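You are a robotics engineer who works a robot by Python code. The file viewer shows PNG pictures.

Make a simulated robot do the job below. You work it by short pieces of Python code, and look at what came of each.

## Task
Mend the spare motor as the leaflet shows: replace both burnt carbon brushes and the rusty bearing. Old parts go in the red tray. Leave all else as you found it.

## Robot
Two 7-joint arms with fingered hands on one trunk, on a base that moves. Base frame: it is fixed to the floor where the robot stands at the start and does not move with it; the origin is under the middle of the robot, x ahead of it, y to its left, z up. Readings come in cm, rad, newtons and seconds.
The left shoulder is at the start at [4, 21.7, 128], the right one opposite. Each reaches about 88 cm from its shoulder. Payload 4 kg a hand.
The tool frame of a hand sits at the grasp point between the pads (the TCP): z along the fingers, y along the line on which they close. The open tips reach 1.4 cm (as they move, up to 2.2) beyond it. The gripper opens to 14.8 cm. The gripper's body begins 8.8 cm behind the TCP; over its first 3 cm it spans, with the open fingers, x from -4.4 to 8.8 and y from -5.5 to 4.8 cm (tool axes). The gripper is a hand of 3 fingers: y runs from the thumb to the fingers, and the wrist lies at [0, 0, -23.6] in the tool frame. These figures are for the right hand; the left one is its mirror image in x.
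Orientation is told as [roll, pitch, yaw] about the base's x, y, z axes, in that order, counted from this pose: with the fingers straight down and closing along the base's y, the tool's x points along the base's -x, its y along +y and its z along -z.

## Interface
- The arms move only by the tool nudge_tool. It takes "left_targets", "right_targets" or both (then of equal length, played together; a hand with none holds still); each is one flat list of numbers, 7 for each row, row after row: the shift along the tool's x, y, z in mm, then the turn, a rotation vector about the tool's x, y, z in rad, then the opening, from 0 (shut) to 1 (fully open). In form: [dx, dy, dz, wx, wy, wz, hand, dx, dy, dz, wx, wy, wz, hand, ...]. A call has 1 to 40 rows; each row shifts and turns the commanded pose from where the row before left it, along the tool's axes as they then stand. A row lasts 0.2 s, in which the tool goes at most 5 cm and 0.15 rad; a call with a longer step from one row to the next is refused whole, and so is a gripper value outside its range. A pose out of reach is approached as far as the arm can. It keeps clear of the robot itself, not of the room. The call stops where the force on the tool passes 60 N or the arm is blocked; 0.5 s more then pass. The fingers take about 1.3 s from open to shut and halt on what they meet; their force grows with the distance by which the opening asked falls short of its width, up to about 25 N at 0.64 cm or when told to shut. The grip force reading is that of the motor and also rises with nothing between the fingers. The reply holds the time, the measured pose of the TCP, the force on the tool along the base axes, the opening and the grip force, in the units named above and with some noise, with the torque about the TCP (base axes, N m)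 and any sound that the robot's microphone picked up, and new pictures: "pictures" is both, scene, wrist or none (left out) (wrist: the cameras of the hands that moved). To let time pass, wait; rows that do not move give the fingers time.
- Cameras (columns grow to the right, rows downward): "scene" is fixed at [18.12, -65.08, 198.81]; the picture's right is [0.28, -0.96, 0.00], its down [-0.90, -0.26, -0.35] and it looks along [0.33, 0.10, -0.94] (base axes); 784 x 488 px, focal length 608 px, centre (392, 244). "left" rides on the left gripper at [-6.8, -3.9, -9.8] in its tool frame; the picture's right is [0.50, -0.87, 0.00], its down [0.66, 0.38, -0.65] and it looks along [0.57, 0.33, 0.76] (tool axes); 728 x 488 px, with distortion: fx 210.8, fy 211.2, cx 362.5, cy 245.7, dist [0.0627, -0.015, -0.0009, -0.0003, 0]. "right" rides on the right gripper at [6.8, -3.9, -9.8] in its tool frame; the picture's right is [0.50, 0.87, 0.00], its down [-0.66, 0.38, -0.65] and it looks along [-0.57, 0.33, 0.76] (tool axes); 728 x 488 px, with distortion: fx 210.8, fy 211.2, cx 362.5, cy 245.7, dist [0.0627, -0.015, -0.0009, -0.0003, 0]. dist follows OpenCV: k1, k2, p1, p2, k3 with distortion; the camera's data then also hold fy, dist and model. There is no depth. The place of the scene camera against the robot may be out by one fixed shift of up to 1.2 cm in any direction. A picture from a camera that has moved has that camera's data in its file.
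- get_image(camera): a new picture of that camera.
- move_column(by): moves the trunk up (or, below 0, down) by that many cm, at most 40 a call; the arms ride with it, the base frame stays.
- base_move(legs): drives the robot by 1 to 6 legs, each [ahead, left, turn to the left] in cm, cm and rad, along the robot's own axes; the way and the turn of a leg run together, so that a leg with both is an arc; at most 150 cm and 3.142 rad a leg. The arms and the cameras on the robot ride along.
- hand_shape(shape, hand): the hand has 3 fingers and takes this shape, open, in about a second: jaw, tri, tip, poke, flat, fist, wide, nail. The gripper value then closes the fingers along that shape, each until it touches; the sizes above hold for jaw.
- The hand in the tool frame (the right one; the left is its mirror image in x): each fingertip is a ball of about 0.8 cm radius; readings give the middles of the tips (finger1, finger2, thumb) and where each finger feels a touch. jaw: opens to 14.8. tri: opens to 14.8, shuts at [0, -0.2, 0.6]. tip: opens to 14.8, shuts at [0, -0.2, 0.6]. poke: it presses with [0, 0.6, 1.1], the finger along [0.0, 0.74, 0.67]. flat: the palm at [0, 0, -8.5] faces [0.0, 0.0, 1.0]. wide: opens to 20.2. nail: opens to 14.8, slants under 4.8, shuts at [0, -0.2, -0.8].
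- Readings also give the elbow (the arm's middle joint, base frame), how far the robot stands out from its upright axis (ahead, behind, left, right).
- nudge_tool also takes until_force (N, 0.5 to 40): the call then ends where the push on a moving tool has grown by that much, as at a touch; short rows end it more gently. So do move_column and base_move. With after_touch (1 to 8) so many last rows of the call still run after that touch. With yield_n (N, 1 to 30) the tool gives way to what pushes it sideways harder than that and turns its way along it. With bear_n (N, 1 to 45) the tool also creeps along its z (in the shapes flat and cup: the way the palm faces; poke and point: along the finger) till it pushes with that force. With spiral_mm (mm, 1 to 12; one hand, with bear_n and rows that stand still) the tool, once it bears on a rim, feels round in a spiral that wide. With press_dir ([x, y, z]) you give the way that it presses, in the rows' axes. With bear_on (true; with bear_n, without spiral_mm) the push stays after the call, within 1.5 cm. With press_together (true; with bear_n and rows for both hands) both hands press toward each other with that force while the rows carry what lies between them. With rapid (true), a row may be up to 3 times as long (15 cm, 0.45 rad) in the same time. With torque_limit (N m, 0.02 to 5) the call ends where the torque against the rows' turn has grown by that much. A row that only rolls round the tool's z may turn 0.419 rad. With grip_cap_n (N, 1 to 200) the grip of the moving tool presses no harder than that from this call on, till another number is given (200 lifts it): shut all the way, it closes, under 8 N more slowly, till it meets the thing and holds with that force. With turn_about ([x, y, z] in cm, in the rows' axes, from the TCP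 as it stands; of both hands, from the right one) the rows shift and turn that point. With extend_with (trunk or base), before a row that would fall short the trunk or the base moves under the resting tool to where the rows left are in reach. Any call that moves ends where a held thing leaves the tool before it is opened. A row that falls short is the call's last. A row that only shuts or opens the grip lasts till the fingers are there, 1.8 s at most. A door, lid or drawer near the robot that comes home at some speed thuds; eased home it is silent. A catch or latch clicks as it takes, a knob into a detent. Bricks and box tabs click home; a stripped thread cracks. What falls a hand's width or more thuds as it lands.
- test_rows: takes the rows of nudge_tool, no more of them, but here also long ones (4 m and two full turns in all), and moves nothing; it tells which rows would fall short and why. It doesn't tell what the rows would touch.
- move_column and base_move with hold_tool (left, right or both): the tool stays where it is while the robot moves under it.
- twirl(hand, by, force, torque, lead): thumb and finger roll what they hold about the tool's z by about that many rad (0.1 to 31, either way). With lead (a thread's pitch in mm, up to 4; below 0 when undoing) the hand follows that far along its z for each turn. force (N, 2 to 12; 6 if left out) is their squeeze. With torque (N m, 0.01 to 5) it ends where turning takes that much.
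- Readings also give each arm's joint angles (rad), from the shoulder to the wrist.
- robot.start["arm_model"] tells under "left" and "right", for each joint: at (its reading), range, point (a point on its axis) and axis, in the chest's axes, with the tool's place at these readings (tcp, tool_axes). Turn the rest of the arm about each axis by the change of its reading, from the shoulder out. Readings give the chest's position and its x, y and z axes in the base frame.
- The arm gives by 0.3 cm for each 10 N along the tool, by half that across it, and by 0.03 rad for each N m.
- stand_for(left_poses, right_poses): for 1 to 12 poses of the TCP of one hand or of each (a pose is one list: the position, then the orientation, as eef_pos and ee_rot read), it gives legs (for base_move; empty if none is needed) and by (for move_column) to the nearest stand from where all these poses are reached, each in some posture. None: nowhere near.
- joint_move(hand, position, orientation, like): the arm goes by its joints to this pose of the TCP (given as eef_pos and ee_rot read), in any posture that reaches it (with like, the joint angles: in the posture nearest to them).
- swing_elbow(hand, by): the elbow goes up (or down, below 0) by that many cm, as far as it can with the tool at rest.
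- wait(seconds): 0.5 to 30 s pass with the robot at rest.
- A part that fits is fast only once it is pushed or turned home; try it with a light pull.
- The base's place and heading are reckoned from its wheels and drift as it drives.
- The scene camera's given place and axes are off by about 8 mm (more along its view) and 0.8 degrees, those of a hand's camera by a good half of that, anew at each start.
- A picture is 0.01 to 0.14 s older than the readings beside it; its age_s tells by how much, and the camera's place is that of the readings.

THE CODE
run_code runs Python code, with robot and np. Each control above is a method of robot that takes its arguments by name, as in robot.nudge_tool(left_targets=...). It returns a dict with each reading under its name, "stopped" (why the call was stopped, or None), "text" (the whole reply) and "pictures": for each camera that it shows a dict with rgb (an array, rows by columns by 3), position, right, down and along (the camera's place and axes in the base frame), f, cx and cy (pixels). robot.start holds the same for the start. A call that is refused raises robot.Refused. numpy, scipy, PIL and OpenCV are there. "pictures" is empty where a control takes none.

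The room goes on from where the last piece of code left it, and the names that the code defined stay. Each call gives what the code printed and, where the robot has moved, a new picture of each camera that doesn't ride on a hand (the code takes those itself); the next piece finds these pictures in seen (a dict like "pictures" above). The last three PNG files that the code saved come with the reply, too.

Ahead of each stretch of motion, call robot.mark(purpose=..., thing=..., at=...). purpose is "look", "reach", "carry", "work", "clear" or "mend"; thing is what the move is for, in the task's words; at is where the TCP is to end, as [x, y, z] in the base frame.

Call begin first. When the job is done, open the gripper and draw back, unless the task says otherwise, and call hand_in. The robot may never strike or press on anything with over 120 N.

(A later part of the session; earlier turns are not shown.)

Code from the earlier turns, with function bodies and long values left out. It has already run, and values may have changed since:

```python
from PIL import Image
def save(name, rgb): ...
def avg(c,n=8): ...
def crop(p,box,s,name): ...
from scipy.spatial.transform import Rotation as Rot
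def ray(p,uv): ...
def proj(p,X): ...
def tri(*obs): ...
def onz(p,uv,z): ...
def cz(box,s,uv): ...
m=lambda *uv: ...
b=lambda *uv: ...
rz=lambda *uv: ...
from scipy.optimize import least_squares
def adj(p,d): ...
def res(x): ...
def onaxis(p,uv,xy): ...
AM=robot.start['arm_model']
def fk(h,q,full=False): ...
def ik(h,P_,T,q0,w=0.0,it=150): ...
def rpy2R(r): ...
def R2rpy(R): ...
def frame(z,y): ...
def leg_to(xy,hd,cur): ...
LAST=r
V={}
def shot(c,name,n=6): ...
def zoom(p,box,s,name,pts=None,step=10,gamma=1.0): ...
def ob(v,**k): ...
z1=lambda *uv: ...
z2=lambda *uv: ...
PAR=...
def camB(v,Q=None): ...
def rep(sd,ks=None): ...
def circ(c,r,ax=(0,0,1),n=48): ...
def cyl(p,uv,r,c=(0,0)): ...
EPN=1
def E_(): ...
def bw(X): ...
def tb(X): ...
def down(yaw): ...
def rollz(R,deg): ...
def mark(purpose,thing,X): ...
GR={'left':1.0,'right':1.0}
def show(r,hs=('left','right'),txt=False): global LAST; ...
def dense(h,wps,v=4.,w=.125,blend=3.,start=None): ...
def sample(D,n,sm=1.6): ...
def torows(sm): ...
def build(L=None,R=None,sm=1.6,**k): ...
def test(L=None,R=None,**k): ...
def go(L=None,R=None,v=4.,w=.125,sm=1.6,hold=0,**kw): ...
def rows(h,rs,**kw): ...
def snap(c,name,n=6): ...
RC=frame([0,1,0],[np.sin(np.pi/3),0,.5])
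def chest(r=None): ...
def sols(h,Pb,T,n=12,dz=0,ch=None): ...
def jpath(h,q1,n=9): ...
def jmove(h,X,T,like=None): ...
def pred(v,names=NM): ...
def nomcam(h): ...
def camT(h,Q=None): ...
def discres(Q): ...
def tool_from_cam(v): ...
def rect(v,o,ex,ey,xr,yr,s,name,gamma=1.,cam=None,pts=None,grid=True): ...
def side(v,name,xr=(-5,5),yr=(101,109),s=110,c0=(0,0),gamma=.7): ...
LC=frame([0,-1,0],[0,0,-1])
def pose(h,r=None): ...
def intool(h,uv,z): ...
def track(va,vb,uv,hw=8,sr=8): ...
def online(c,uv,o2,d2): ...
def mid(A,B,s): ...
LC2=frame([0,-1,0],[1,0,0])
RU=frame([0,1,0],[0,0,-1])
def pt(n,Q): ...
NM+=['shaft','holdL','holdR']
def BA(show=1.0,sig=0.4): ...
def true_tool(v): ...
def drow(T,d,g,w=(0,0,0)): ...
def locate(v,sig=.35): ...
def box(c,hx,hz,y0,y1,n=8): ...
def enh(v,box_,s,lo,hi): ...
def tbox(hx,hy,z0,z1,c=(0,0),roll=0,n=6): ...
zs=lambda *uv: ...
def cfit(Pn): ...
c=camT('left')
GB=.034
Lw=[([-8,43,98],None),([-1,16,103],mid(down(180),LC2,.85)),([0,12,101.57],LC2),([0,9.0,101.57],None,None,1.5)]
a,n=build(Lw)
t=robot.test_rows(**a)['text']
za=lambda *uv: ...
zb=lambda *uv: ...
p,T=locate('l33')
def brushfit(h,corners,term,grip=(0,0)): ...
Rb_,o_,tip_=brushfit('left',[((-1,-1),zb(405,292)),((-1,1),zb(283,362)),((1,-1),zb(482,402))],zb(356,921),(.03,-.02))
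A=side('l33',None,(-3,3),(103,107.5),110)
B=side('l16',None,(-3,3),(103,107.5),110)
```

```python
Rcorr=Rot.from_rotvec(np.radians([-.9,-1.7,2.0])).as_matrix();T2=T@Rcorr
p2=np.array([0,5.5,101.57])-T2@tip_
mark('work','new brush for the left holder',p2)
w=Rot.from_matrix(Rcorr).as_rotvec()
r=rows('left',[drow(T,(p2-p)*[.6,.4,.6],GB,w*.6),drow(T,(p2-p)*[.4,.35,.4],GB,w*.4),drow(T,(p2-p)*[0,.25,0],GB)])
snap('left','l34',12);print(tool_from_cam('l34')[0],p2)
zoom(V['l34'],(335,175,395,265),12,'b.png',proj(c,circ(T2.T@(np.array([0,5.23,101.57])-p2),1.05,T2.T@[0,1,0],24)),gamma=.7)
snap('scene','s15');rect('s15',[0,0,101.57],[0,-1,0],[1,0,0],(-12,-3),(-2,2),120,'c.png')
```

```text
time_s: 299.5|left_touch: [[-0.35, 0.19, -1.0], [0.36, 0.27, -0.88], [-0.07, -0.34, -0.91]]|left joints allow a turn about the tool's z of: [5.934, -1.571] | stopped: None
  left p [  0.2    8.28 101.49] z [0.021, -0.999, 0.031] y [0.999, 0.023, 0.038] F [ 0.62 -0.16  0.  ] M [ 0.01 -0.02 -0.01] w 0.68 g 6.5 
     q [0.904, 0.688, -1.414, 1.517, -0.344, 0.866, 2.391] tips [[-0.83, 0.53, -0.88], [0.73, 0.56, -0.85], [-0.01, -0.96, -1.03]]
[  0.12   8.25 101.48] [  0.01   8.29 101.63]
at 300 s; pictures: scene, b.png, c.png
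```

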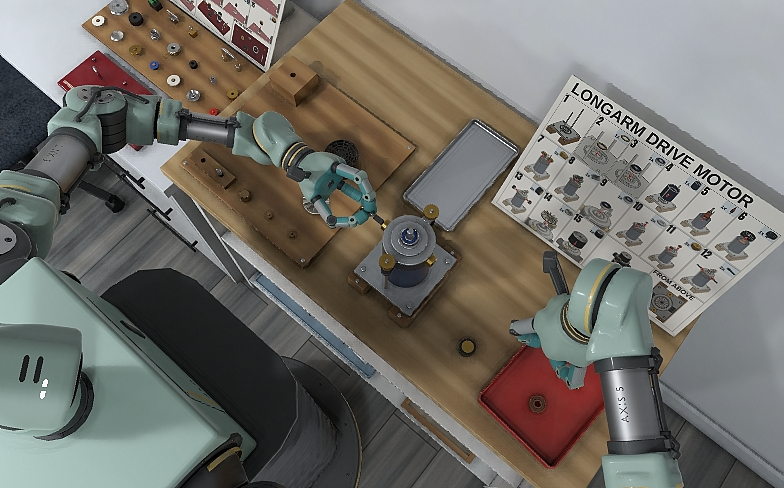

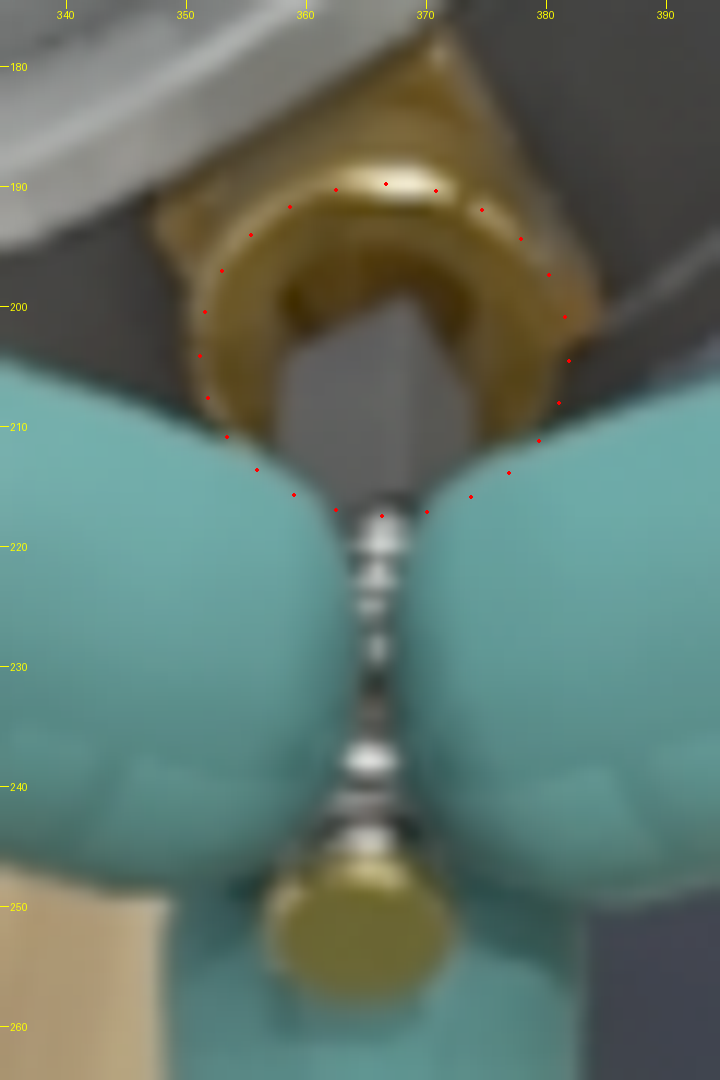

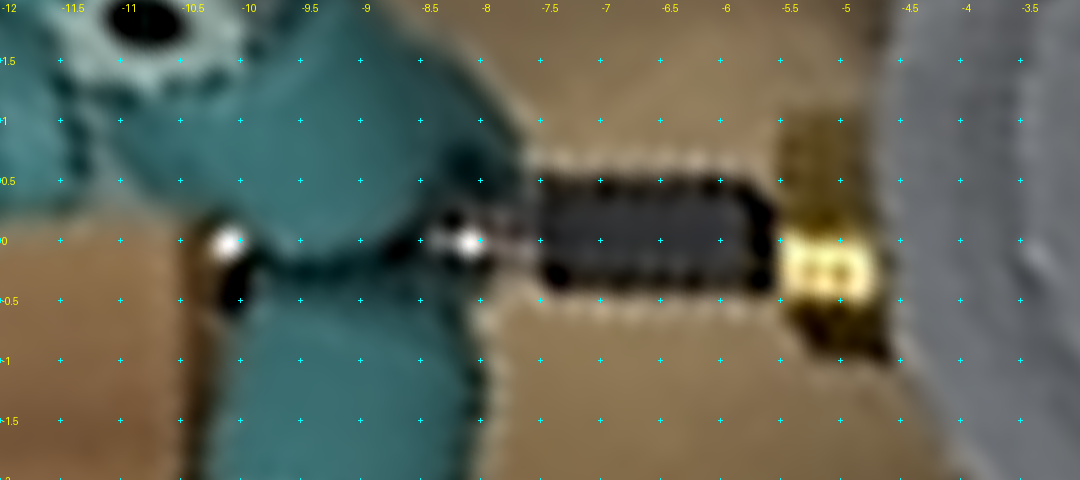

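```python
T=pose('left')[1]
mark('work','new brush for the left holder',[0,5.4,101.6])
r=rows('left',[drow(T,[.02,-.12,.02],GB)]+[drow(T,[0,-.15,0],GB)]*7+[drow(T,[0,-.28,0],GB)]*6,until_force=2)
snap('left','l35',12);print(tool_from_cam('l35')[0])
zoom(V['l35'],(335,175,395,275),11,'b.png',gamma=.7)
snap('scene','s16');rect('s16',[0,0,101.57],[0,-1,0],[1,0,0],(-12,-3),(-2,2),120,'c.png')
```

```text
time_s: 302.8|left_touch: [[-0.33, 0.17, -1.03], [0.33, 0.25, -0.92], [-0.03, -0.46, -0.89]]|left joints allow a turn about the tool's z of: [5.934, -1.571] | stopped: None
  left p [  0.14   5.24 101.61] z [0.019, -0.999, 0.03] y [0.999, 0.021, 0.037] F [-0.77  0.97  0.7 ] M [-0.01 -0.    0.  ] w 0.69 g 6.6 
     q [0.911, 0.63, -1.422, 1.518, -0.33, 0.796, 2.414] tips [[-0.83, 0.53, -0.88], [0.73, 0.56, -0.85], [-0.01, -0.96, -1.03]]
[  0.11   5.34 101.53]
at 303 s; pictures: scene, b.png, c.png
```

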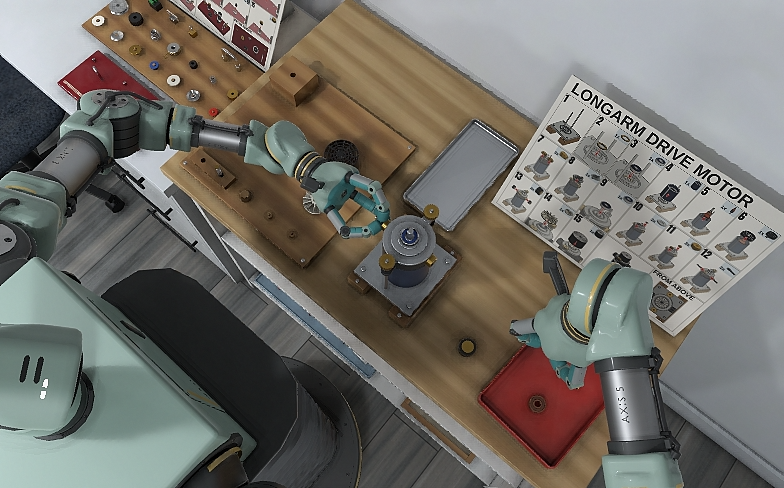

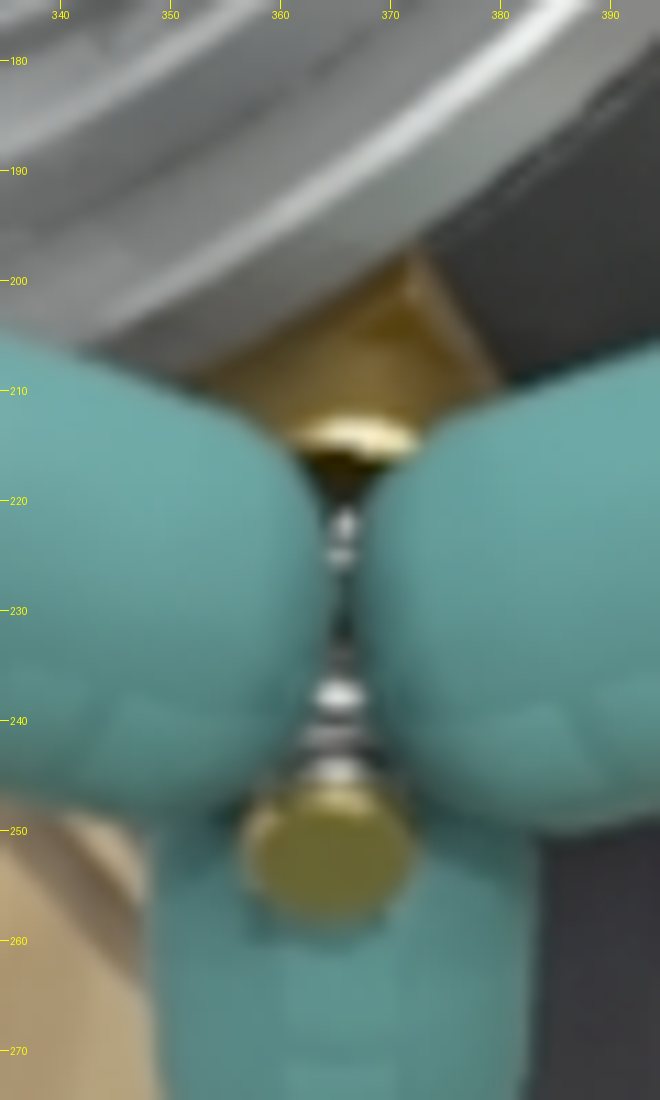

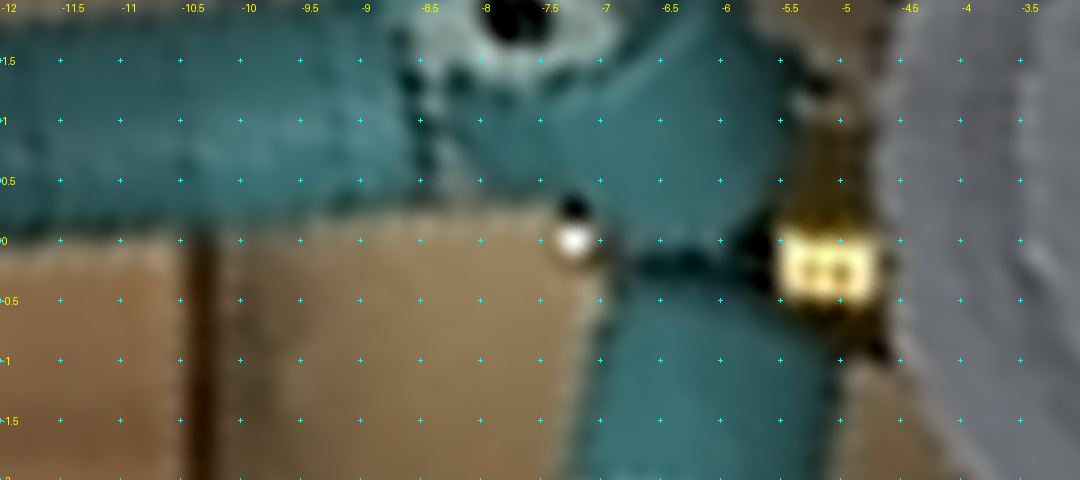

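```python
import inspect
print(GR, PAR, EPN)
print(pose('left'),pose('right'))
```

```text
{'left': 0.034, 'right': 0.15} {'p': array([ 5.61,  5.39, 90.31]), 'f': array([ 7.83,  5.  , 89.12]), 'c': array([ 6.97,  6.58, 90.21]), 'rod': array([  5.68, 105.13]), 'cowl': array([107.57]), 'bz': array([87.29]), 'scene': array([ 0.07,  0.58,  2.6 ,  0.01,  0.02, -0.01]), 'left': array([-0.13,  0.49,  0.43,  0.  , -0.  , -0.  ]), 'right': array([ 0.29, -0.05, -0.59, -0.  ,  0.  , -0.  ]), 'ep0': array([ 54.34, -59.86,  -0.42]), 'ep1': array([ 54.02, -60.09,  -0.43]), 'n_r0': array([-0.  , -0.  ,  0.03,  0.  ,  0.  , -0.  ]), 'n_l1': array([ 0.04,  0.03,  0.02,  0.  , -0.  , -0.  ]), 'n_r1': array([ 0.03, -0.02,  0.06,  0.  , -0.  , -0.  ]), 'bBR': array([20.94, 16.  ]), 'bFL': array([-11.03,  47.88]), 'bFR': array([-11.01,  15.98]), 'hole': array([16.39, 43.38, 91.59]), 'newb': array([ 0.22, 31.86, 88.05]), 'peg3': array([-8.42, 21.01, 87.45]), 'n_l2': array([ 0.05, -0.02, -0.06, -0.  ,  0.  , -0.  ]), 'n_r2': array([-0.04,  0.03, -0.12, -0.  ,  0.  , -0.  ]), 'rfF': array([-5.73, -0.11, 90.28]), 'disc': array([ 4.69,  6.17, -1.87]), 'n_l3': array([-0.04,  0.01,  0.05, -0.  ,  0.  , -0.  ]), 'n_l6': array([ 0.03, -0.02,  0.02,  0.  , -0.  , -0.  ]), 'n_l5': array([-0.06, -0.01, -0.02, -0.  ,  0.  ,  0.  ]), 'shaft': array([106.88]), 'n_l9': array([ 0.02,  0.05,  0.03,  0.  , -0.  , -0.  ]), 'nb1': array([-8.5 , 39.84, 91.77]), 'nb2': array([-8.47, 44.86, 91.77]), 'cap': array([  6.42, 101.57]), 'n_l10': array([-0.04,  0.06,  0.02, -0.  , -0.  ,  0.  ]), 'n_r9': array([ 0.04,  0.02,  0.02,  0.  ,  0.  , -0.  ]), 'hold': array([5.23]), 'term': array([6.17]), 'n_l11': array([-0.03, -0.01,  0.12, -0.  ,  0.  , -0.  ]), 'n_r10': array([-0.06,  0.04, -0.1 , -0.  ,  0.  ,  0.  ]), 'n_l15':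 array([ 0.02,  0.01, -0.02,  0.  ,  0.  ,  0.  ]), 'n_r15': array([ 0.11,  0.02, -0.07, -0.  , -0.  , -0.  ]), 'n_l16': array([-0.07, -0.03, -0.07,  0.  ,  0.  ,  0.  ]), 'n_r16': array([-0.09, -0.  , -0.04, -0.  , -0.  , -0.  ]), 'n_l13': array([-0.02, -0.01,  0.05, -0.  ,  0.  ,  0.  ]), 'n_r13': array([-0.07,  0.  , -0.01,  0.  ,  0.  ,  0.  ]), 'n_l19': array([-0.05, -0.03,  0.1 , -0.  ,  0.  , -0.  ]), 'n_r20': array([ 0.03, -0.01, -0.04, -0.  , -0.  , -0.  ]), 'n_r22': array([ 0.04, -0.07, -0.01,  0.  ,  0.  , -0.  ]), 'n_l21': array([ 0.06, -0.02, -0.01, -0.  , -0.  ,  0.  ]), 'n_r26': array([ 0.08, -0.02,  0.01, -0.  , -0.  ,  0.  ]), 'n_r32': array([ 0.03,  0.07, -0.05,  0.  , -0.  ,  0.  ]), 'n_l26': array([-0.  , -0.07,  0.08, -0.  , -0.  ,  0.  ]), 'n_l29': array([-0.03, -0.02,  0.  , -0.  ,  0.  ,  0.  ]), 'n_l33': array([-0.08, -0.03, -0.05,  0.  ,  0.  ,  0.  ])} 1
(array([  0.11,   5.34, 101.53]), array([[ 0.04,  1.  ,  0.02],
       [-0.03,  0.02, -1.  ],
       [-1.  ,  0.04,  0.03]])) (array([ -2.03, -27.15, 111.05]), array([[ 0.91,  0.42, -0.  ],
       [ 0.42, -0.91,  0.01],
       [ 0.  , -0.01, -1.  ]]))
at 303 s; pictures: none, as the robot has not moved
```

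```python
a=snap('left','l40');s=snap('scene','s40')
Image.fromarray(a['rgb']).resize((1456,976),Image.BICUBIC).save('a.png')
Image.fromarray(s['rgb']).resize((1568,976),Image.BICUBIC).save('b.png')
print(LAST['text'])
```

```text
time_s: 302.8
left_eef_pos: [56.32, -55.37, 101.61]
left_ee_rot: [2.257, -1.523, 2.049]
left_contact_force: [-0.3, 1.2, 0.7]
left_moment: [-0.01, 0.0, 0.0]
left_gripper_width: 0.69
left_grasp_force: 6.6
left_shape: nail
left_fingertips: [[-0.83, 0.53, -0.88], [0.73, 0.56, -0.85], [-0.01, -0.96, -1.03]]
left_touch: [[-0.33, 0.17, -1.03], [0.33, 0.25, -0.92], [-0.03, -0.46, -0.89]]
left_joint angles: [0.911, 0.63, -1.422, 1.518, -0.33, 0.796, 2.414]
left_elbow: [57.19, -8.35, 109.85]
right_eef_pos: [40.82, -84.04, 111.09]
right_ee_rot: [-0.005, -0.002, -3.128]
right_contact_force: [0.7, 0.5, -0.1]
right_moment: [-0.02, -0.01, -0.02]
right_gripper_width: 2.26
right_grasp_force: 0.0
right_shape: nail
right_fingertips: [[1.69, 0.98, -0.76], [-1.61, 0.92, -0.75], [0.02, -1.97, -0.85]]
right_joint angles: [1.778, 1.063, -1.656, 1.843, -2.108, 2.0, -1.901]
right_elbow: [13.57, -90.22, 132.66]
left joints allow a turn about the tool's z of: [5.934, -1.571]
trunk travel left (down, up): [-45.4, 5.2]
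robot x, y, heading: [13.69, -32.75, -0.436]
stands out: [53.6, 27.6, 48.0, 59.2]
chest position: [14.18, -33.26, 128.72]
chest axes: [[0.906, -0.4233, -0.0043], [0.4233, 0.906, 0.0009], [0.0035, -0.0026, 1.0]]
at 303 s; pictures: a.png, b.png
```

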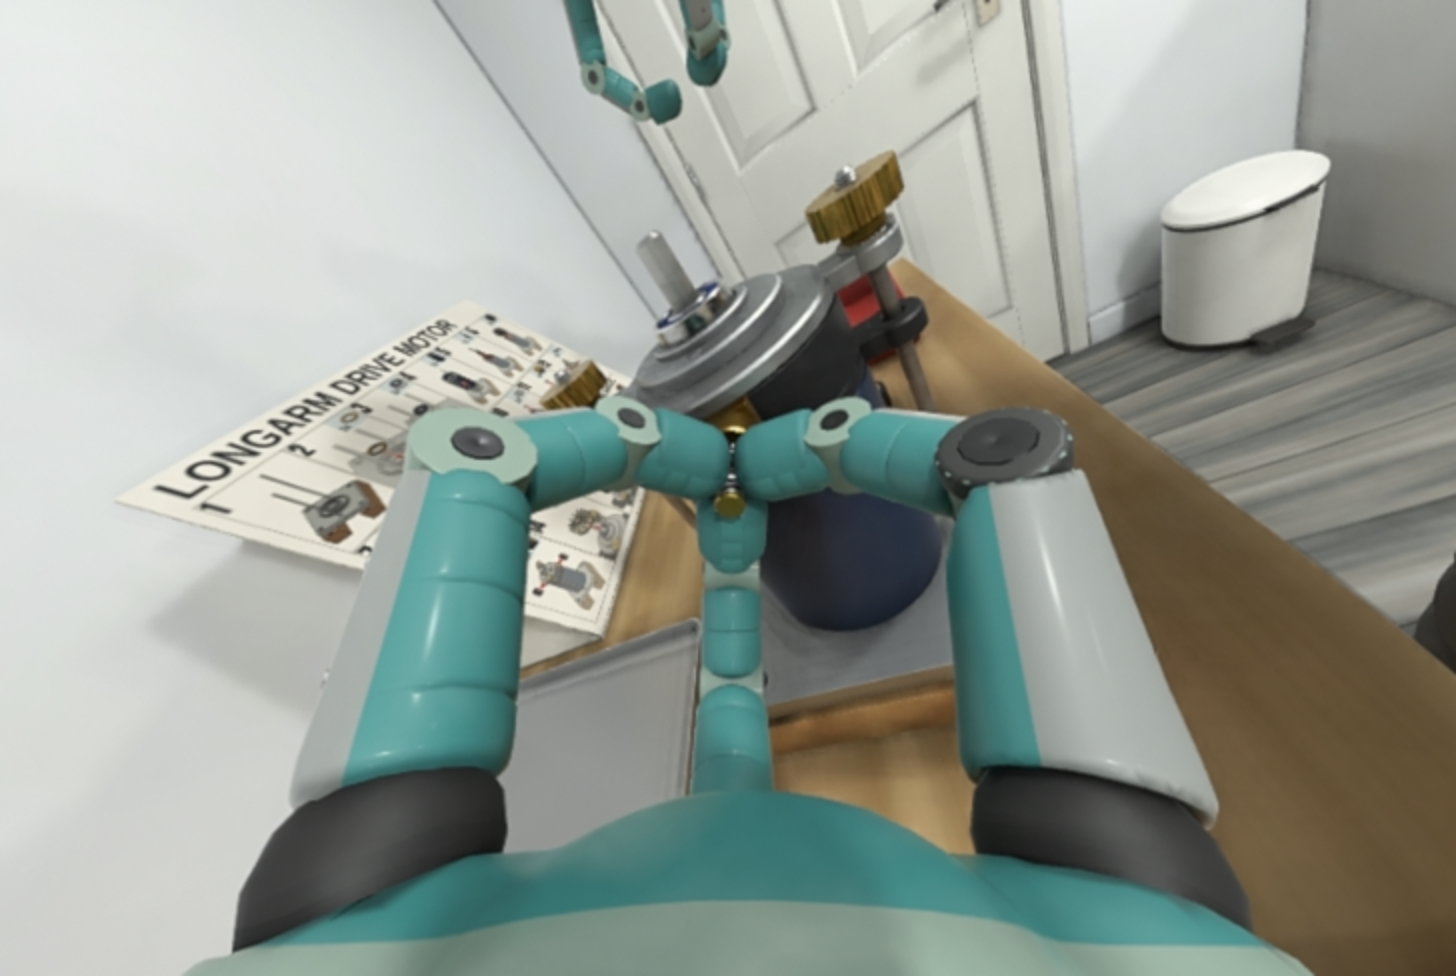

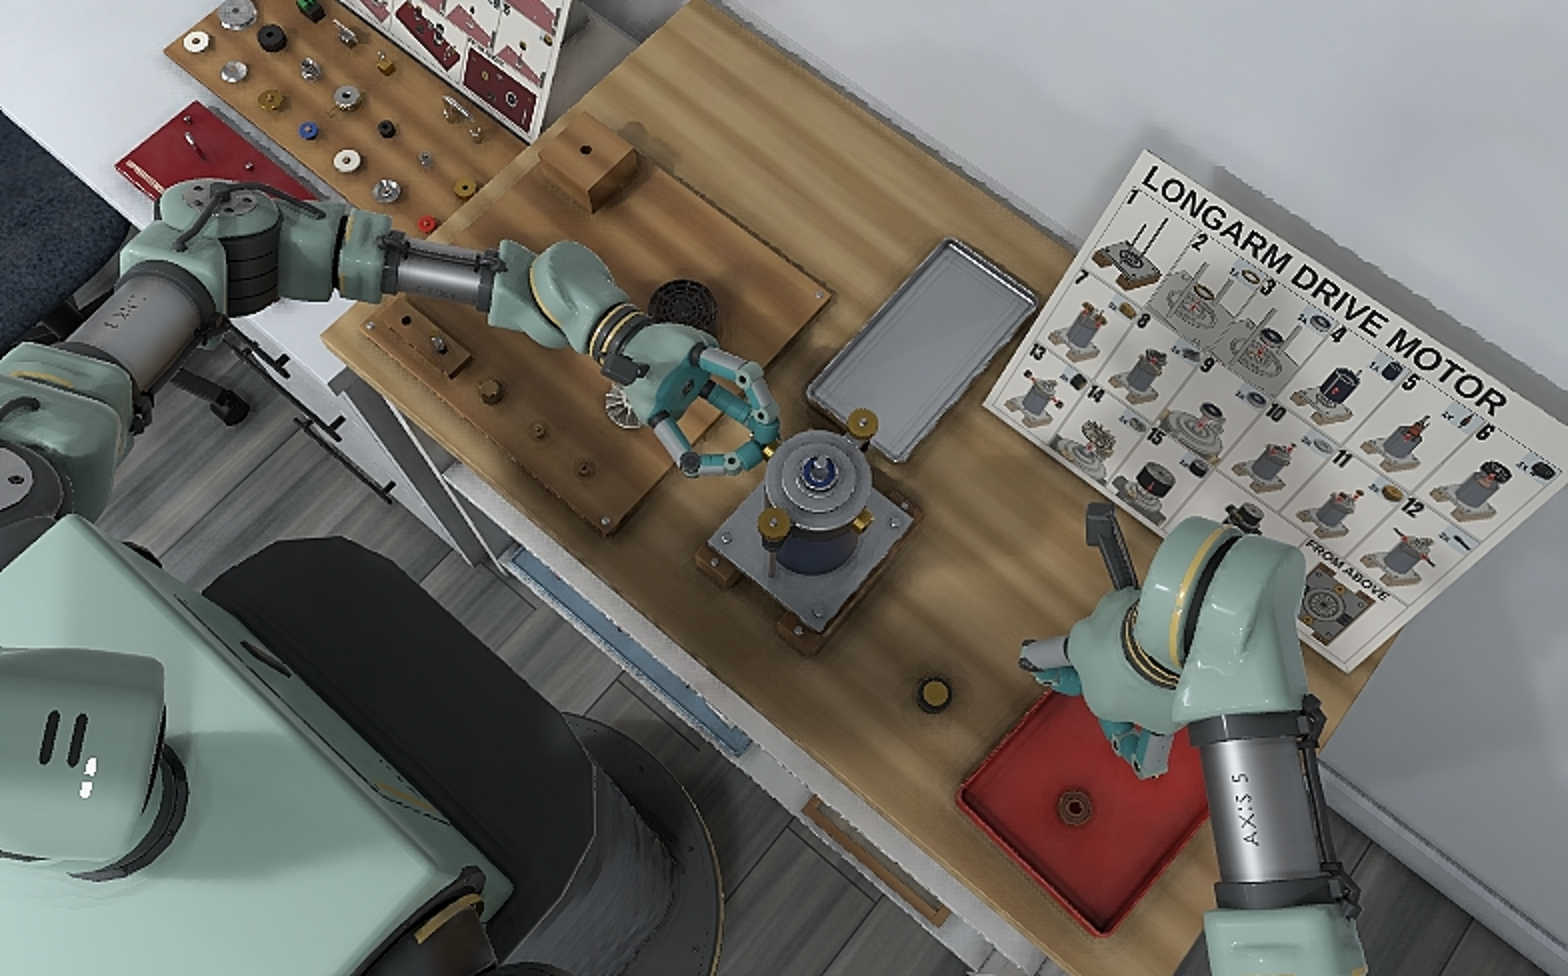

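```python
p,T=pose('left')
mark('work','left new carbon brush',[0.08,5.9,101.55])
r=rows('left',[[0,0,0,0,0,0,0.09],drow(T,[0,1.1,0],0.09),drow(T,[0,1.0,0],0.09),[0,0,0,0,0,0,0.0]])
a=snap('left','l41');zoom(a,(310,170,430,290),8,'a.png',gamma=.8)
```

```text
time_s: 305.6|left joints allow a turn about the tool's z of: [5.934, -1.571] | stopped: None
  left p [  0.16   7.23 101.6 ] z [0.018, -0.999, 0.032] y [0.999, 0.02, 0.039] F [ 0.19  0.31 -0.1 ] M [ 0.02 -0.    0.  ] w 0.0 g 12.5 
     q [0.909, 0.672, -1.421, 1.518, -0.335, 0.845, 2.396] tips [[-0.55, 0.42, -0.74], [0.53, 0.43, -0.81], [0.0, -0.51, -0.77]]
at 306 s; pictures: scene, a.png
```

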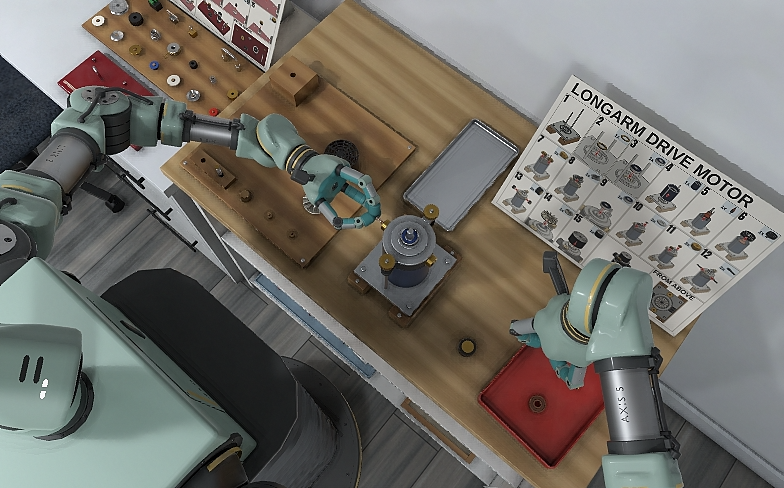

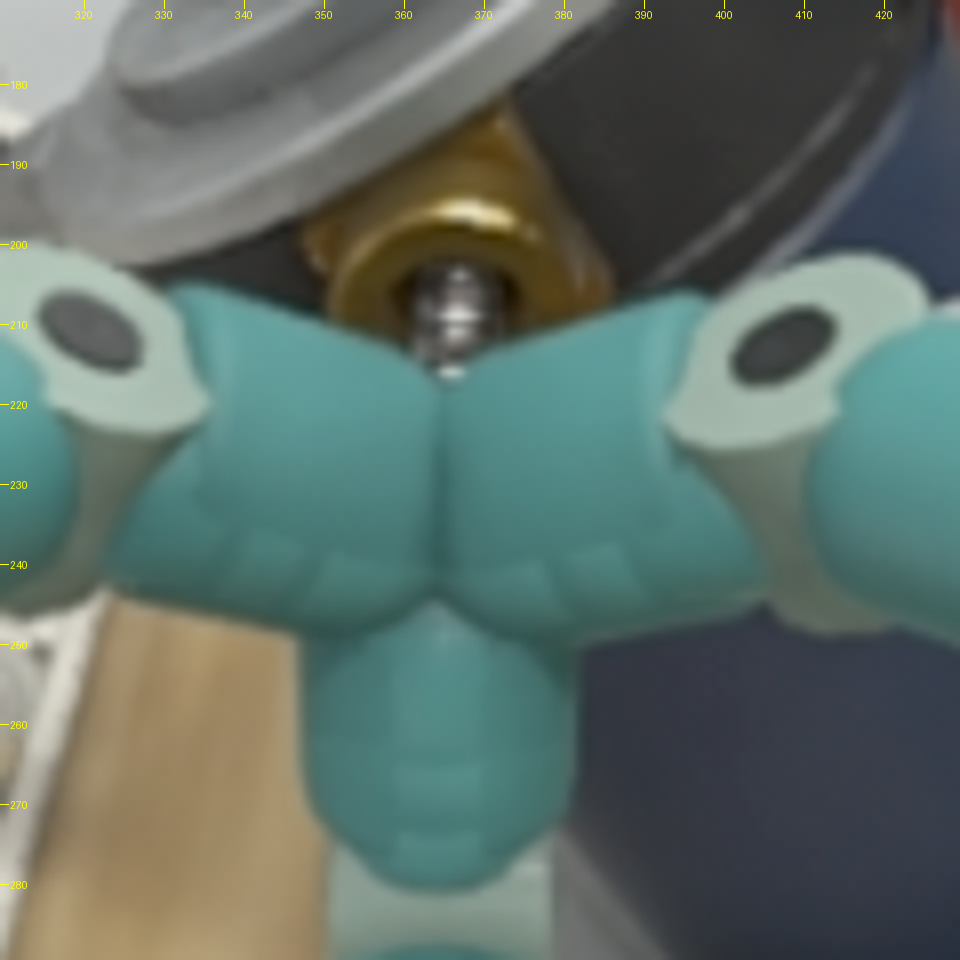

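```python
p,T=pose('left')
d=np.array([0.09,5.7,101.55])-p
r=rows('left',[drow(T,d/6,0.0)]*6,until_force=3)
print(r['text'])
a=snap('left','l42');zoom(a,(310,170,430,290),8,'a.png',gamma=.8)
```

```text
time_s: 307.6|left joints allow a turn about the tool's z of: [5.934, -1.571]|stopped in row 6 (left hand): the force on the tool changed by as much as was asked; the commanded pose now lies on the row's line, as far along as the tool got | stopped: stopped in row 6 (left hand): the force on the tool changed by as much as was asked; the commanded pose now lies on the row's line, as far along as the tool got
  left p [  0.16   5.8  101.67] z [0.018, -0.999, 0.032] y [0.999, 0.02, 0.039] F [-1.56  1.49 -0.2 ] M [ 0.04 -0.01 -0.01] w 0.0 g 12.1 
     q [0.913, 0.642, -1.426, 1.52, -0.328, 0.806, 2.409] tips [[-0.55, 0.42, -0.74], [0.62, 0.41, -0.79], [0.0, -0.51, -0.77]]
time_s: 307.6
left_eef_pos: [56.57, -54.87, 101.67]
left_ee_rot: [2.257, -1.521, 2.048]
left_contact_force: [-0.8, 2.0, -0.2]
left_moment: [0.03, -0.02, -0.01]
left_gripper_width: 0.0
left_grasp_force: 12.1
left_shape: nail
left_fingertips: [[-0.55, 0.42, -0.74], [0.62, 0.41, -0.79], [0.0, -0.51, -0.77]]
left_joint angles: [0.913, 0.642, -1.426, 1.52, -0.328, 0.806, 2.409]
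left_elbow: [57.12, -7.83, 110.23]
right_eef_pos: [40.83, -84.01, 111.1]
right_ee_rot: [-0.005, -0.002, -3.128]
right_contact_force: [0.2, 0.6, 0.6]
right_moment: [0.02, 0.04, -0.01]
right_gripper_width: 2.26
right_grasp_force: 0.1
right_shape: nail
right_fingertips: [[1.69, 0.98, -0.76], [-1.61, 0.92, -0.75], [0.02, -1.97, -0.85]]
right_joint angles: [1.778, 1.063, -1.656, 1.843, -2.108, 2.0, -1.901]
right_elbow: [13.57, -90.22, 132.66]
left joints allow a turn about the tool's z of: [5.934, -1.571]
trunk travel left (down, up): [-45.7, 4.9]
robot x, y, heading: [13.69, -32.75, -0.436]
stands out: [53.6, 27.6, 48.4, 59.2]
chest position: [14.19, -33.23, 128.72]
chest axes: [[0.906, -0.4233, -0.0043], [0.4233, 0.906, 0.0006], [0.0036, -0.0023, 1.0]]
stopped in row 6 (left hand): the force on the tool changed by as much as was asked; the commanded pose now lies on the row's line, as far along as the tool got
at 308 s; pictures: scene, a.png
```

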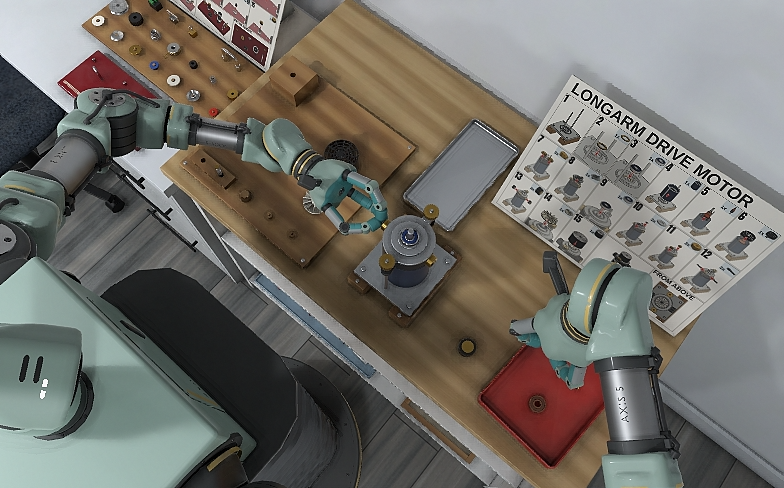

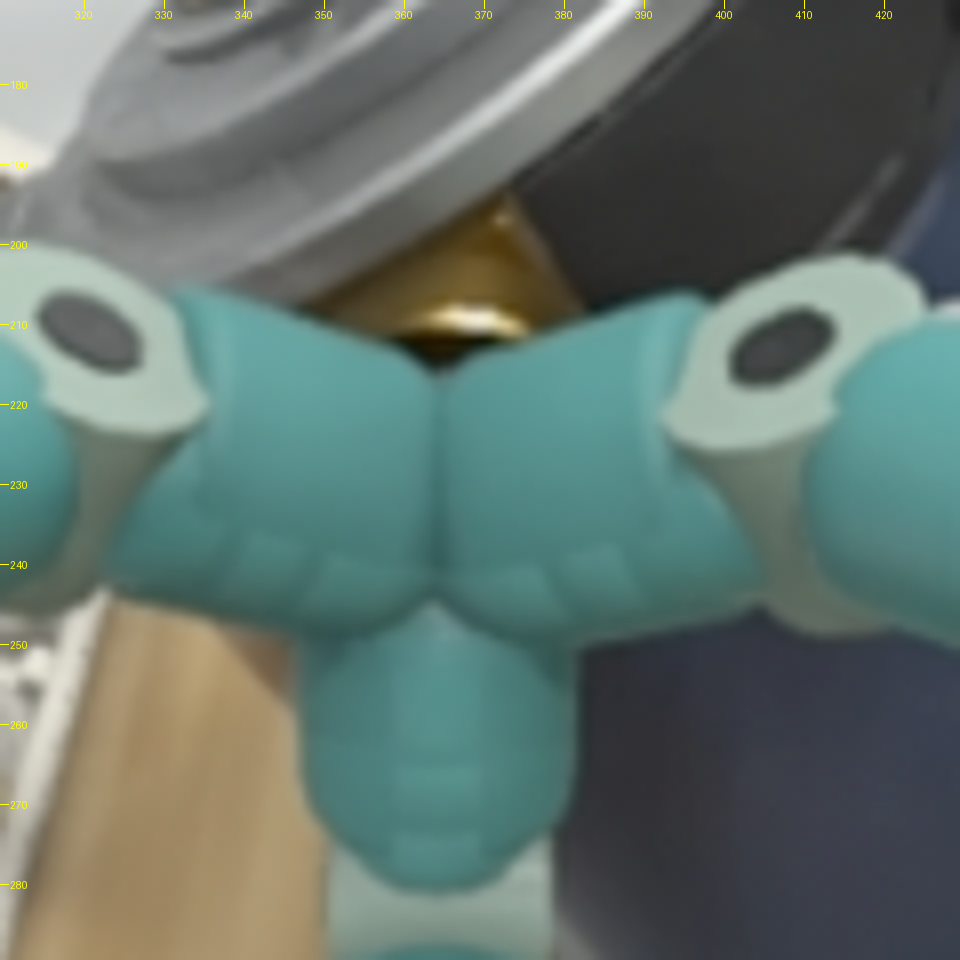

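```python
print('LC',LC,'LC2',LC2,'RC',RC,'RU',RU,sep='\n')
print(AM['right']['range'],AM['left']['range'])
c0,Rc0=chest();print(c0,Rc0)
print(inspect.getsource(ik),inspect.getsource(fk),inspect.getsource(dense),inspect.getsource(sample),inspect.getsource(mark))
def chB(x,y,hd,z=128.): 
    R=Rot.from_euler('z',hd,degrees=True).as_matrix();return (np.array([x,y,z])+R@[0.6,-0.25,0],R)
for st in [(-47,20,10,128),(-47,15,15,126)]:
    ch=chB(*st);print('STAND',st)
    for yaw in(0,90,180,270):
        print(' R rack',yaw);sols('right',[-8.5,39.84,90.15],down(yaw),8,ch=ch)
    print(' R holder RU');sols('right',[0,-5.4,101.57],RU,8,ch=ch)
    print(' R holder RU far');sols('right',[0,-11,101.57],RU,8,ch=ch)
    print(' R cap');sols('right',[-4,-18,87.9],down(-150),8,ch=ch)
    print(' L cap');sols('left',[3,40,89],down(190),8,ch=ch)
    print(' L holder');sols('left',[0,6.2,101.57],LC2,8,ch=ch)
```

```text
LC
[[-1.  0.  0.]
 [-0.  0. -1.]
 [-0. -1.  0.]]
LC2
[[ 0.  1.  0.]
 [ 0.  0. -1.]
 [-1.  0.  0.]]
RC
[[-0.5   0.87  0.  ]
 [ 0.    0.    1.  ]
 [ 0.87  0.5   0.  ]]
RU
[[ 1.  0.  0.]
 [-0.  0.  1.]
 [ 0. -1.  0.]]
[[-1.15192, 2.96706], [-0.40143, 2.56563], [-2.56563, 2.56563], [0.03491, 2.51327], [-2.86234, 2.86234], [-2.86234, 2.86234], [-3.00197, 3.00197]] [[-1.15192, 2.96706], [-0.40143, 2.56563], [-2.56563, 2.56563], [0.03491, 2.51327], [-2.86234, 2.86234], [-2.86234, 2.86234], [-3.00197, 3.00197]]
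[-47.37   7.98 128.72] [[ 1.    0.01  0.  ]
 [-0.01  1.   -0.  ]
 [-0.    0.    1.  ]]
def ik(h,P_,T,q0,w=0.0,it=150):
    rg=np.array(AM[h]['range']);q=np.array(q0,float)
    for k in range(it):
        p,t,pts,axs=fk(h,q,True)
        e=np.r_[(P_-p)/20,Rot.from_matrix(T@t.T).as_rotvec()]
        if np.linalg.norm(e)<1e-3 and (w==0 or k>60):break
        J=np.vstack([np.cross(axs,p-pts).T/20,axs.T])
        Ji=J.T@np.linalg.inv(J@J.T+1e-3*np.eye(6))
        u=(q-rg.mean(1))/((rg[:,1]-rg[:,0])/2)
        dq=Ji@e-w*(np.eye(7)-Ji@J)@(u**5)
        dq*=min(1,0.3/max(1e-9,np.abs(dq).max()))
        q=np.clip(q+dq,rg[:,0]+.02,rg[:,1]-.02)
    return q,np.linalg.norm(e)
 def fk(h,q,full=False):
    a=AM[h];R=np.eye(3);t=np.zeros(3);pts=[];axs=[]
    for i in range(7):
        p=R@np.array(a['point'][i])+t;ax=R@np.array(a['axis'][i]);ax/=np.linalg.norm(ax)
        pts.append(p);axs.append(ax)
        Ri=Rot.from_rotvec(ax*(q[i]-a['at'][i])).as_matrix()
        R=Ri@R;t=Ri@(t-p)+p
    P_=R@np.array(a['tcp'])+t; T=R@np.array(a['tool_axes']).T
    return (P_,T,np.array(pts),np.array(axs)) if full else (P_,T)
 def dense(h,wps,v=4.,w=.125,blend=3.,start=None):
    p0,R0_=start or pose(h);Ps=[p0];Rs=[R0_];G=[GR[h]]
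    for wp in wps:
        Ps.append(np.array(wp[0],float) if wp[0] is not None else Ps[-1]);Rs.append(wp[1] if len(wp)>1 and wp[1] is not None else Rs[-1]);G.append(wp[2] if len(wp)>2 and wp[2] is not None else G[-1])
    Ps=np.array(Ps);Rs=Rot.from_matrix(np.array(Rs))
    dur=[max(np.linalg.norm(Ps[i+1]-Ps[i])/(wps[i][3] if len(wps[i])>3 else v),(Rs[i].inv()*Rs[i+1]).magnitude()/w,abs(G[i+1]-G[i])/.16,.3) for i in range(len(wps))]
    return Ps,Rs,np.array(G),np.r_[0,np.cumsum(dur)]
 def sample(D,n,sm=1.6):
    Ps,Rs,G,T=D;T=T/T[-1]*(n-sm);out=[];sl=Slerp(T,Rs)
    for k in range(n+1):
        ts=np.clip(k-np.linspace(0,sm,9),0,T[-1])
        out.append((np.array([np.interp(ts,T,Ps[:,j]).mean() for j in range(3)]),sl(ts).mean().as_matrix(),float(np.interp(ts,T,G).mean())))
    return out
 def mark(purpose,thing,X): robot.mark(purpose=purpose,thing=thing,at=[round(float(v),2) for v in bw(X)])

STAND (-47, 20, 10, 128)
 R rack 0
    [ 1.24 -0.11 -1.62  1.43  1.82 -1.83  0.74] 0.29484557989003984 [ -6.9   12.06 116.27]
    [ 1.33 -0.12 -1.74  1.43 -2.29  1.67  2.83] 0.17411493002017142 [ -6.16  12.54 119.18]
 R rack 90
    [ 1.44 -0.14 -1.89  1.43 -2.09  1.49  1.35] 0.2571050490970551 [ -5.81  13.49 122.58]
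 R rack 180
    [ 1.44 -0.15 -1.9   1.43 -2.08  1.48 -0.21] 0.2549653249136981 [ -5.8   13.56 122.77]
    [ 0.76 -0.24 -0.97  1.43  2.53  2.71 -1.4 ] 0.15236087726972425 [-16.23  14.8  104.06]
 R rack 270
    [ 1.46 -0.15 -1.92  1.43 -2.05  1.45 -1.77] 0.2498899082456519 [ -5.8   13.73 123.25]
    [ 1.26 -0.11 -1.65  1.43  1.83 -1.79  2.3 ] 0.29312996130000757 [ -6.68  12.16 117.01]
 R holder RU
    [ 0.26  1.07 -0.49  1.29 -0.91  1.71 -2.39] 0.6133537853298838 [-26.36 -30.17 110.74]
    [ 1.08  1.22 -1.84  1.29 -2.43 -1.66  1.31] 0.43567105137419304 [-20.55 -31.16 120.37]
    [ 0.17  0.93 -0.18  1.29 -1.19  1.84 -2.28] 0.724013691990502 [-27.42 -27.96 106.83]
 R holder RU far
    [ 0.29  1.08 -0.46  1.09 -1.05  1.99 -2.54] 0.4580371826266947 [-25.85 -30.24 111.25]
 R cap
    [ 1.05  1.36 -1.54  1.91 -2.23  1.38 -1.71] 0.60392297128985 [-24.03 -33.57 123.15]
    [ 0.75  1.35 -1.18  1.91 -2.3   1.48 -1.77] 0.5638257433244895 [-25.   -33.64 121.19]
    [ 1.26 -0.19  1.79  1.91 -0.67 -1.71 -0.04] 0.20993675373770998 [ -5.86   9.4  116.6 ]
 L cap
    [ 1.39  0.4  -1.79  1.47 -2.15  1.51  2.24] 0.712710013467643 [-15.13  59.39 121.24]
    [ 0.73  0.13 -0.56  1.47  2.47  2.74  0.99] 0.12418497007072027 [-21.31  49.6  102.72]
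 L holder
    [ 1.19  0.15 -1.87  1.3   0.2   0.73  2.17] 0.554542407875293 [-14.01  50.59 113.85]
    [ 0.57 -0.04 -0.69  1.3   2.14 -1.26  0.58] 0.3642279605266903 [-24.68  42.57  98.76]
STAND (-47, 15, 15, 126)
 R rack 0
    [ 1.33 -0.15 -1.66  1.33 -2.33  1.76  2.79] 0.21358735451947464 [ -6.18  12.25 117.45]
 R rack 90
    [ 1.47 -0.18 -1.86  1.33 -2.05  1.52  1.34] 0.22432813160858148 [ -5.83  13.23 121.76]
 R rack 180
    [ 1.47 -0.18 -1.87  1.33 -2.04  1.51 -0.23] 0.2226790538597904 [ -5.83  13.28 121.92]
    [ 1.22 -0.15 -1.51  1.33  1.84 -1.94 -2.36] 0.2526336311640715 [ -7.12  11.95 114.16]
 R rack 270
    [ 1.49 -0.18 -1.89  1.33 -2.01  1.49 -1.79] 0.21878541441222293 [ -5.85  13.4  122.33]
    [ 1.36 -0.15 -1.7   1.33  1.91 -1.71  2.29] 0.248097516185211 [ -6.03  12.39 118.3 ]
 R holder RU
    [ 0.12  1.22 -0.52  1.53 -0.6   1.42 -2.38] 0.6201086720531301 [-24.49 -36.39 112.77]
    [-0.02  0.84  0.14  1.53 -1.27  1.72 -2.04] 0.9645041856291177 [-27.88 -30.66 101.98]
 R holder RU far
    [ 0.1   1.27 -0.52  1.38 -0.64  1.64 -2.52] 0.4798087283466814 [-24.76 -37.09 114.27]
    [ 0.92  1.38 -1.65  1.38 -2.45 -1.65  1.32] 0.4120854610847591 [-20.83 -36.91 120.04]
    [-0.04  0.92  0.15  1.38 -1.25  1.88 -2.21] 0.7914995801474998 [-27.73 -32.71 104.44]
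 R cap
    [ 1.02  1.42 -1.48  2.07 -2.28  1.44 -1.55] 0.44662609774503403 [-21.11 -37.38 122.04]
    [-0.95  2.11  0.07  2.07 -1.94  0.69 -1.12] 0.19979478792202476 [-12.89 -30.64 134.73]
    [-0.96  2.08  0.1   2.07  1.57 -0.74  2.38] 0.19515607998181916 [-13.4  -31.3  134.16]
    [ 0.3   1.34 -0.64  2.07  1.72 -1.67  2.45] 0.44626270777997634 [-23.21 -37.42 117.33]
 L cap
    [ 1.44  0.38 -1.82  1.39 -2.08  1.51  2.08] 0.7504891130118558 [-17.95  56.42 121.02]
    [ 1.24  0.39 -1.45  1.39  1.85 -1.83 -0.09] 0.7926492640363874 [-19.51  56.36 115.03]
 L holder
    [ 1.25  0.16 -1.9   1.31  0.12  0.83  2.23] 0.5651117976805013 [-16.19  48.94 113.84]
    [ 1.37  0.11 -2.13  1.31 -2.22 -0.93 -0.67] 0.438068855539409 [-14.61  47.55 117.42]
at 308 s; pictures: none, as the robot has not moved
```

```python
def PO(X,T):
    R,t=E_();return [float(x) for x in list(bw(X))+list(R2rpy(R@T))]
def standB(res):
    cur=np.array(LAST['robot x, y, heading'],float)
    for a,l,t in res['legs'] or []:
        Vm=np.eye(2) if abs(t)<1e-4 else np.array([[np.sin(t)/t,-(1-np.cos(t))/t],[(1-np.cos(t))/t,np.sin(t)/t]])
        cur[:2]+=Rot.from_euler('z',cur[2]).as_matrix()[:2,:2]@Vm@[a,l];cur[2]+=t
    return tb([cur[0],cur[1],0])[:2],np.degrees(cur[2]-PAR['ep%d'%EPN][2])
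for Rp,Lp in [([PO([-8.5,39.84,90.15],down(270)),PO([-8.5,39.84,97],down(270))],None),
              ([PO([-8.5,39.84,90.15],down(270)),PO([-8.5,39.84,97],down(270)),PO([0,-5.4,101.57],RU),PO([0,-12,101.57],RU),PO([-4,-18,87.9],down(-150))],[PO([3,40,89],down(190)),PO([0,6.2,101.57],LC2)])]:
    k={'right_poses':Rp}
    if Lp:k['left_poses']=Lp
    res=robot.stand_for(**k);print(res['text']);
    try: print(standB(res),res['by'])
    except Exception as e: print(e,res.keys())
for st in [(-47,23,8,127),(-48,22,12,127),(-46,22,10,127)]:
    ch=chB(*st);print('STAND',st)
    print(' R rack');sols('right',[-8.5,39.84,90.15],down(270),2,ch=ch)
    print(' R holder RU far');sols('right',[0,-11,101.57],RU,4,ch=ch)
    print(' R cap');sols('right',[-4,-18,87.9],down(-150),2,ch=ch)
    print(' R cowl');sols('right',[9,23.7,90.2],down(210),2,ch=ch)
    print(' L holder');sols('left',[0,6.2,101.57],LC2,2,ch=ch)
```

```text
code92:10: UserWarning: Gimbal lock detected. Setting third angle to zero since it is not possible to uniquely determine all angles.
  ([PO([-8.5,39.84,90.15],down(270)),PO([-8.5,39.84,97],down(270)),PO([0,-5.4,101.57],RU),PO([0,-12,101.57],RU),PO([-4,-18,87.9],down(-150))],[PO([3,40,89],down(190)),PO([0,6.2,101.57],LC2)])]:
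legs: [[0.0, 22.5, 0.0]]
by: -10.0
(array([-47.81,  30.71]), np.float64(-0.5508164277898929)) -10.0
legs: [[0.0, 7.5, 0.0], [0.0, 0.0, 0.262]]
by: -20.0
(array([-47.95,  15.71]), np.float64(14.460677804637676)) -20.0
STAND (-47, 23, 8, 127)
 R rack
    [ 1.49 -0.11 -1.92  1.53 -2.05  1.45 -1.75] 0.2930251097876359 [ -5.37  13.82 123.38]
 R holder RU far
    [ 0.43  1.06 -0.55  0.96 -1.15  2.16 -2.63] 0.37161470320126977 [-25.31 -27.27 110.91]
 R cap
    [ 1.1   1.37 -1.55  1.85 -2.19  1.4  -1.83] 0.6639168225151912 [-25.84 -31.37 122.61]
 R cowl
    [ 1.47  0.26 -1.86  1.3  -2.    1.47 -1.33] 0.6646203127259878 [ -3.55   0.46 122.85]
 L holder
    [ 1.21  0.13 -1.87  1.32  0.29  0.66  2.14] 0.5346506985497564 [-12.6   51.73 113.37]
    [ 0.58 -0.06 -0.7   1.32  2.08 -1.19  0.6 ] 0.34382005476847216 [-23.75  44.02  97.89]
STAND (-48, 22, 12, 127)
 R rack
    [ 1.5  -0.05 -1.92  1.53 -2.05  1.44 -1.74] 0.347052678042312 [ -5.1   13.9  123.51]
 R holder RU far
    [ 0.28  1.11 -0.43  1.01 -1.09  2.1  -2.61] 0.388874945698217 [-25.42 -28.18 111.27]
 R cap
    [ 1.01  1.43 -1.48  1.87 -2.18  1.37 -1.79] 0.639732397892371 [-25.23 -31.83 123.21]
 R cowl
    [ 1.47  0.33 -1.86  1.31 -2.    1.47 -1.31] 0.707640647444584 [ -3.11   0.23 122.86]
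 L holder
    [ 1.21  0.05 -1.88  1.2   0.18  0.76  2.22] 0.45213406787754623 [-14.98  50.13 113.45]
STAND (-46, 22, 10, 127)
 R rack
    [ 1.49 -0.1  -1.92  1.56 -2.06  1.45 -1.7 ] 0.30020780629925253 [ -3.98  14.03 123.4 ]
 R holder RU far
    [ 0.26  1.12 -0.44  1.08 -1.05  2.05 -2.58] 0.4201963216377673 [-25.63 -29.14 111.29]
 R cap
    [ 1.01  1.42 -1.49  1.92 -2.21  1.38 -1.76] 0.5900418503243794 [-24.88 -32.48 123.06]
 R cowl
    [ 1.48  0.3  -1.87  1.37 -2.02  1.46 -1.25] 0.6977444428221486 [ -1.82  -0.33 123.  ]
 L holder
    [ 1.21  0.13 -1.88  1.35  0.28  0.66  2.14] 0.529395976316094 [-12.57  51.74 113.39]
    [ 0.55 -0.07 -0.69  1.35  2.07 -1.23  0.63] 0.3317979467859819 [-24.11  43.28  97.45]
at 308 s; pictures: scene
```

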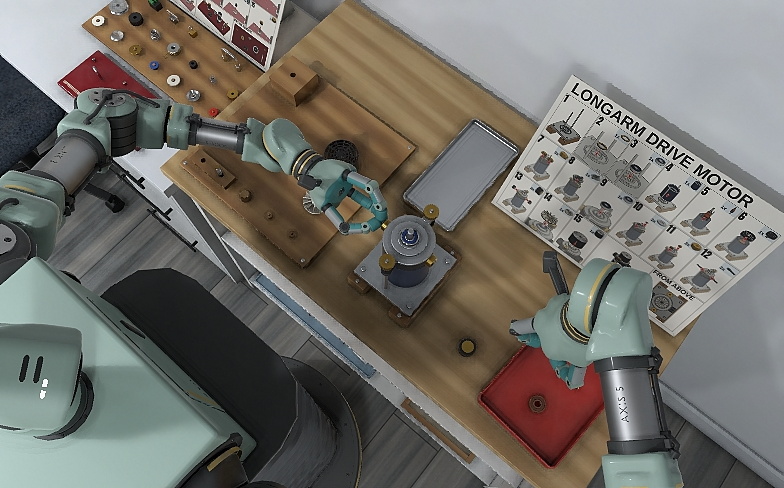

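```python
import warnings;warnings.filterwarnings('ignore')
cur=np.array(LAST['robot x, y, heading'],float);curB=(*tb([cur[0],cur[1],0])[:2],np.degrees(cur[2]-PAR['ep1'][2]));print(curB)
def virt(st):
    Rs=Rot.from_euler('z',st[2],degrees=True).as_matrix();Rc=Rot.from_euler('z',curB[2],degrees=True).as_matrix()
    def f(X,T): return Rc@Rs.T@(np.array(X,float)-[st[0],st[1],0])+[curB[0],curB[1],0],Rc@Rs.T@T
    return f
RP={'rack':([-8.5,39.84,90.15],down(270)),'rackup':([-8.5,39.84,97],down(270)),'hold':([0,-5.4,101.57],RU),'holdfar':([0,-12,101.57],RU),'cap':([-4,-18,87.9],down(-150)),'top':([0,0,106.3],down(225)),'topup':([0,0,113],down(225)),'cowl':([9,23.7,90.2],down(210)),'fan':([-.6,22,88.7],down(225))}
LP={'cap':([3,40,89],down(190)),'hold':([0,6.2,101.57],LC2),'holdfar':([0,12,101.57],LC2)}
for st in [(-47,20,10),(-47,22,12),(-47,22,15),(-47,25,10),(-47,19,18)]:
    f=virt(st);res=robot.stand_for(right_poses=[PO(*f(*v)) for v in RP.values()],left_poses=[PO(*f(*v)) for v in LP.values()]);print(st,res['text'].replace('\n',' '))
```

```text
(np.float64(-48.02545953438667), np.float64(8.207773919519), np.float64(-0.5508164277898929))
(-47, 20, 10) legs: [] by: -20.0
(-47, 22, 12) legs: [] by: -20.0
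(-47, 22, 15) legs: [] by: -20.0
(-47, 25, 10) legs: [] by: -20.0
(-47, 19, 18) legs: [] by: -20.0
at 308 s; pictures: scene
```

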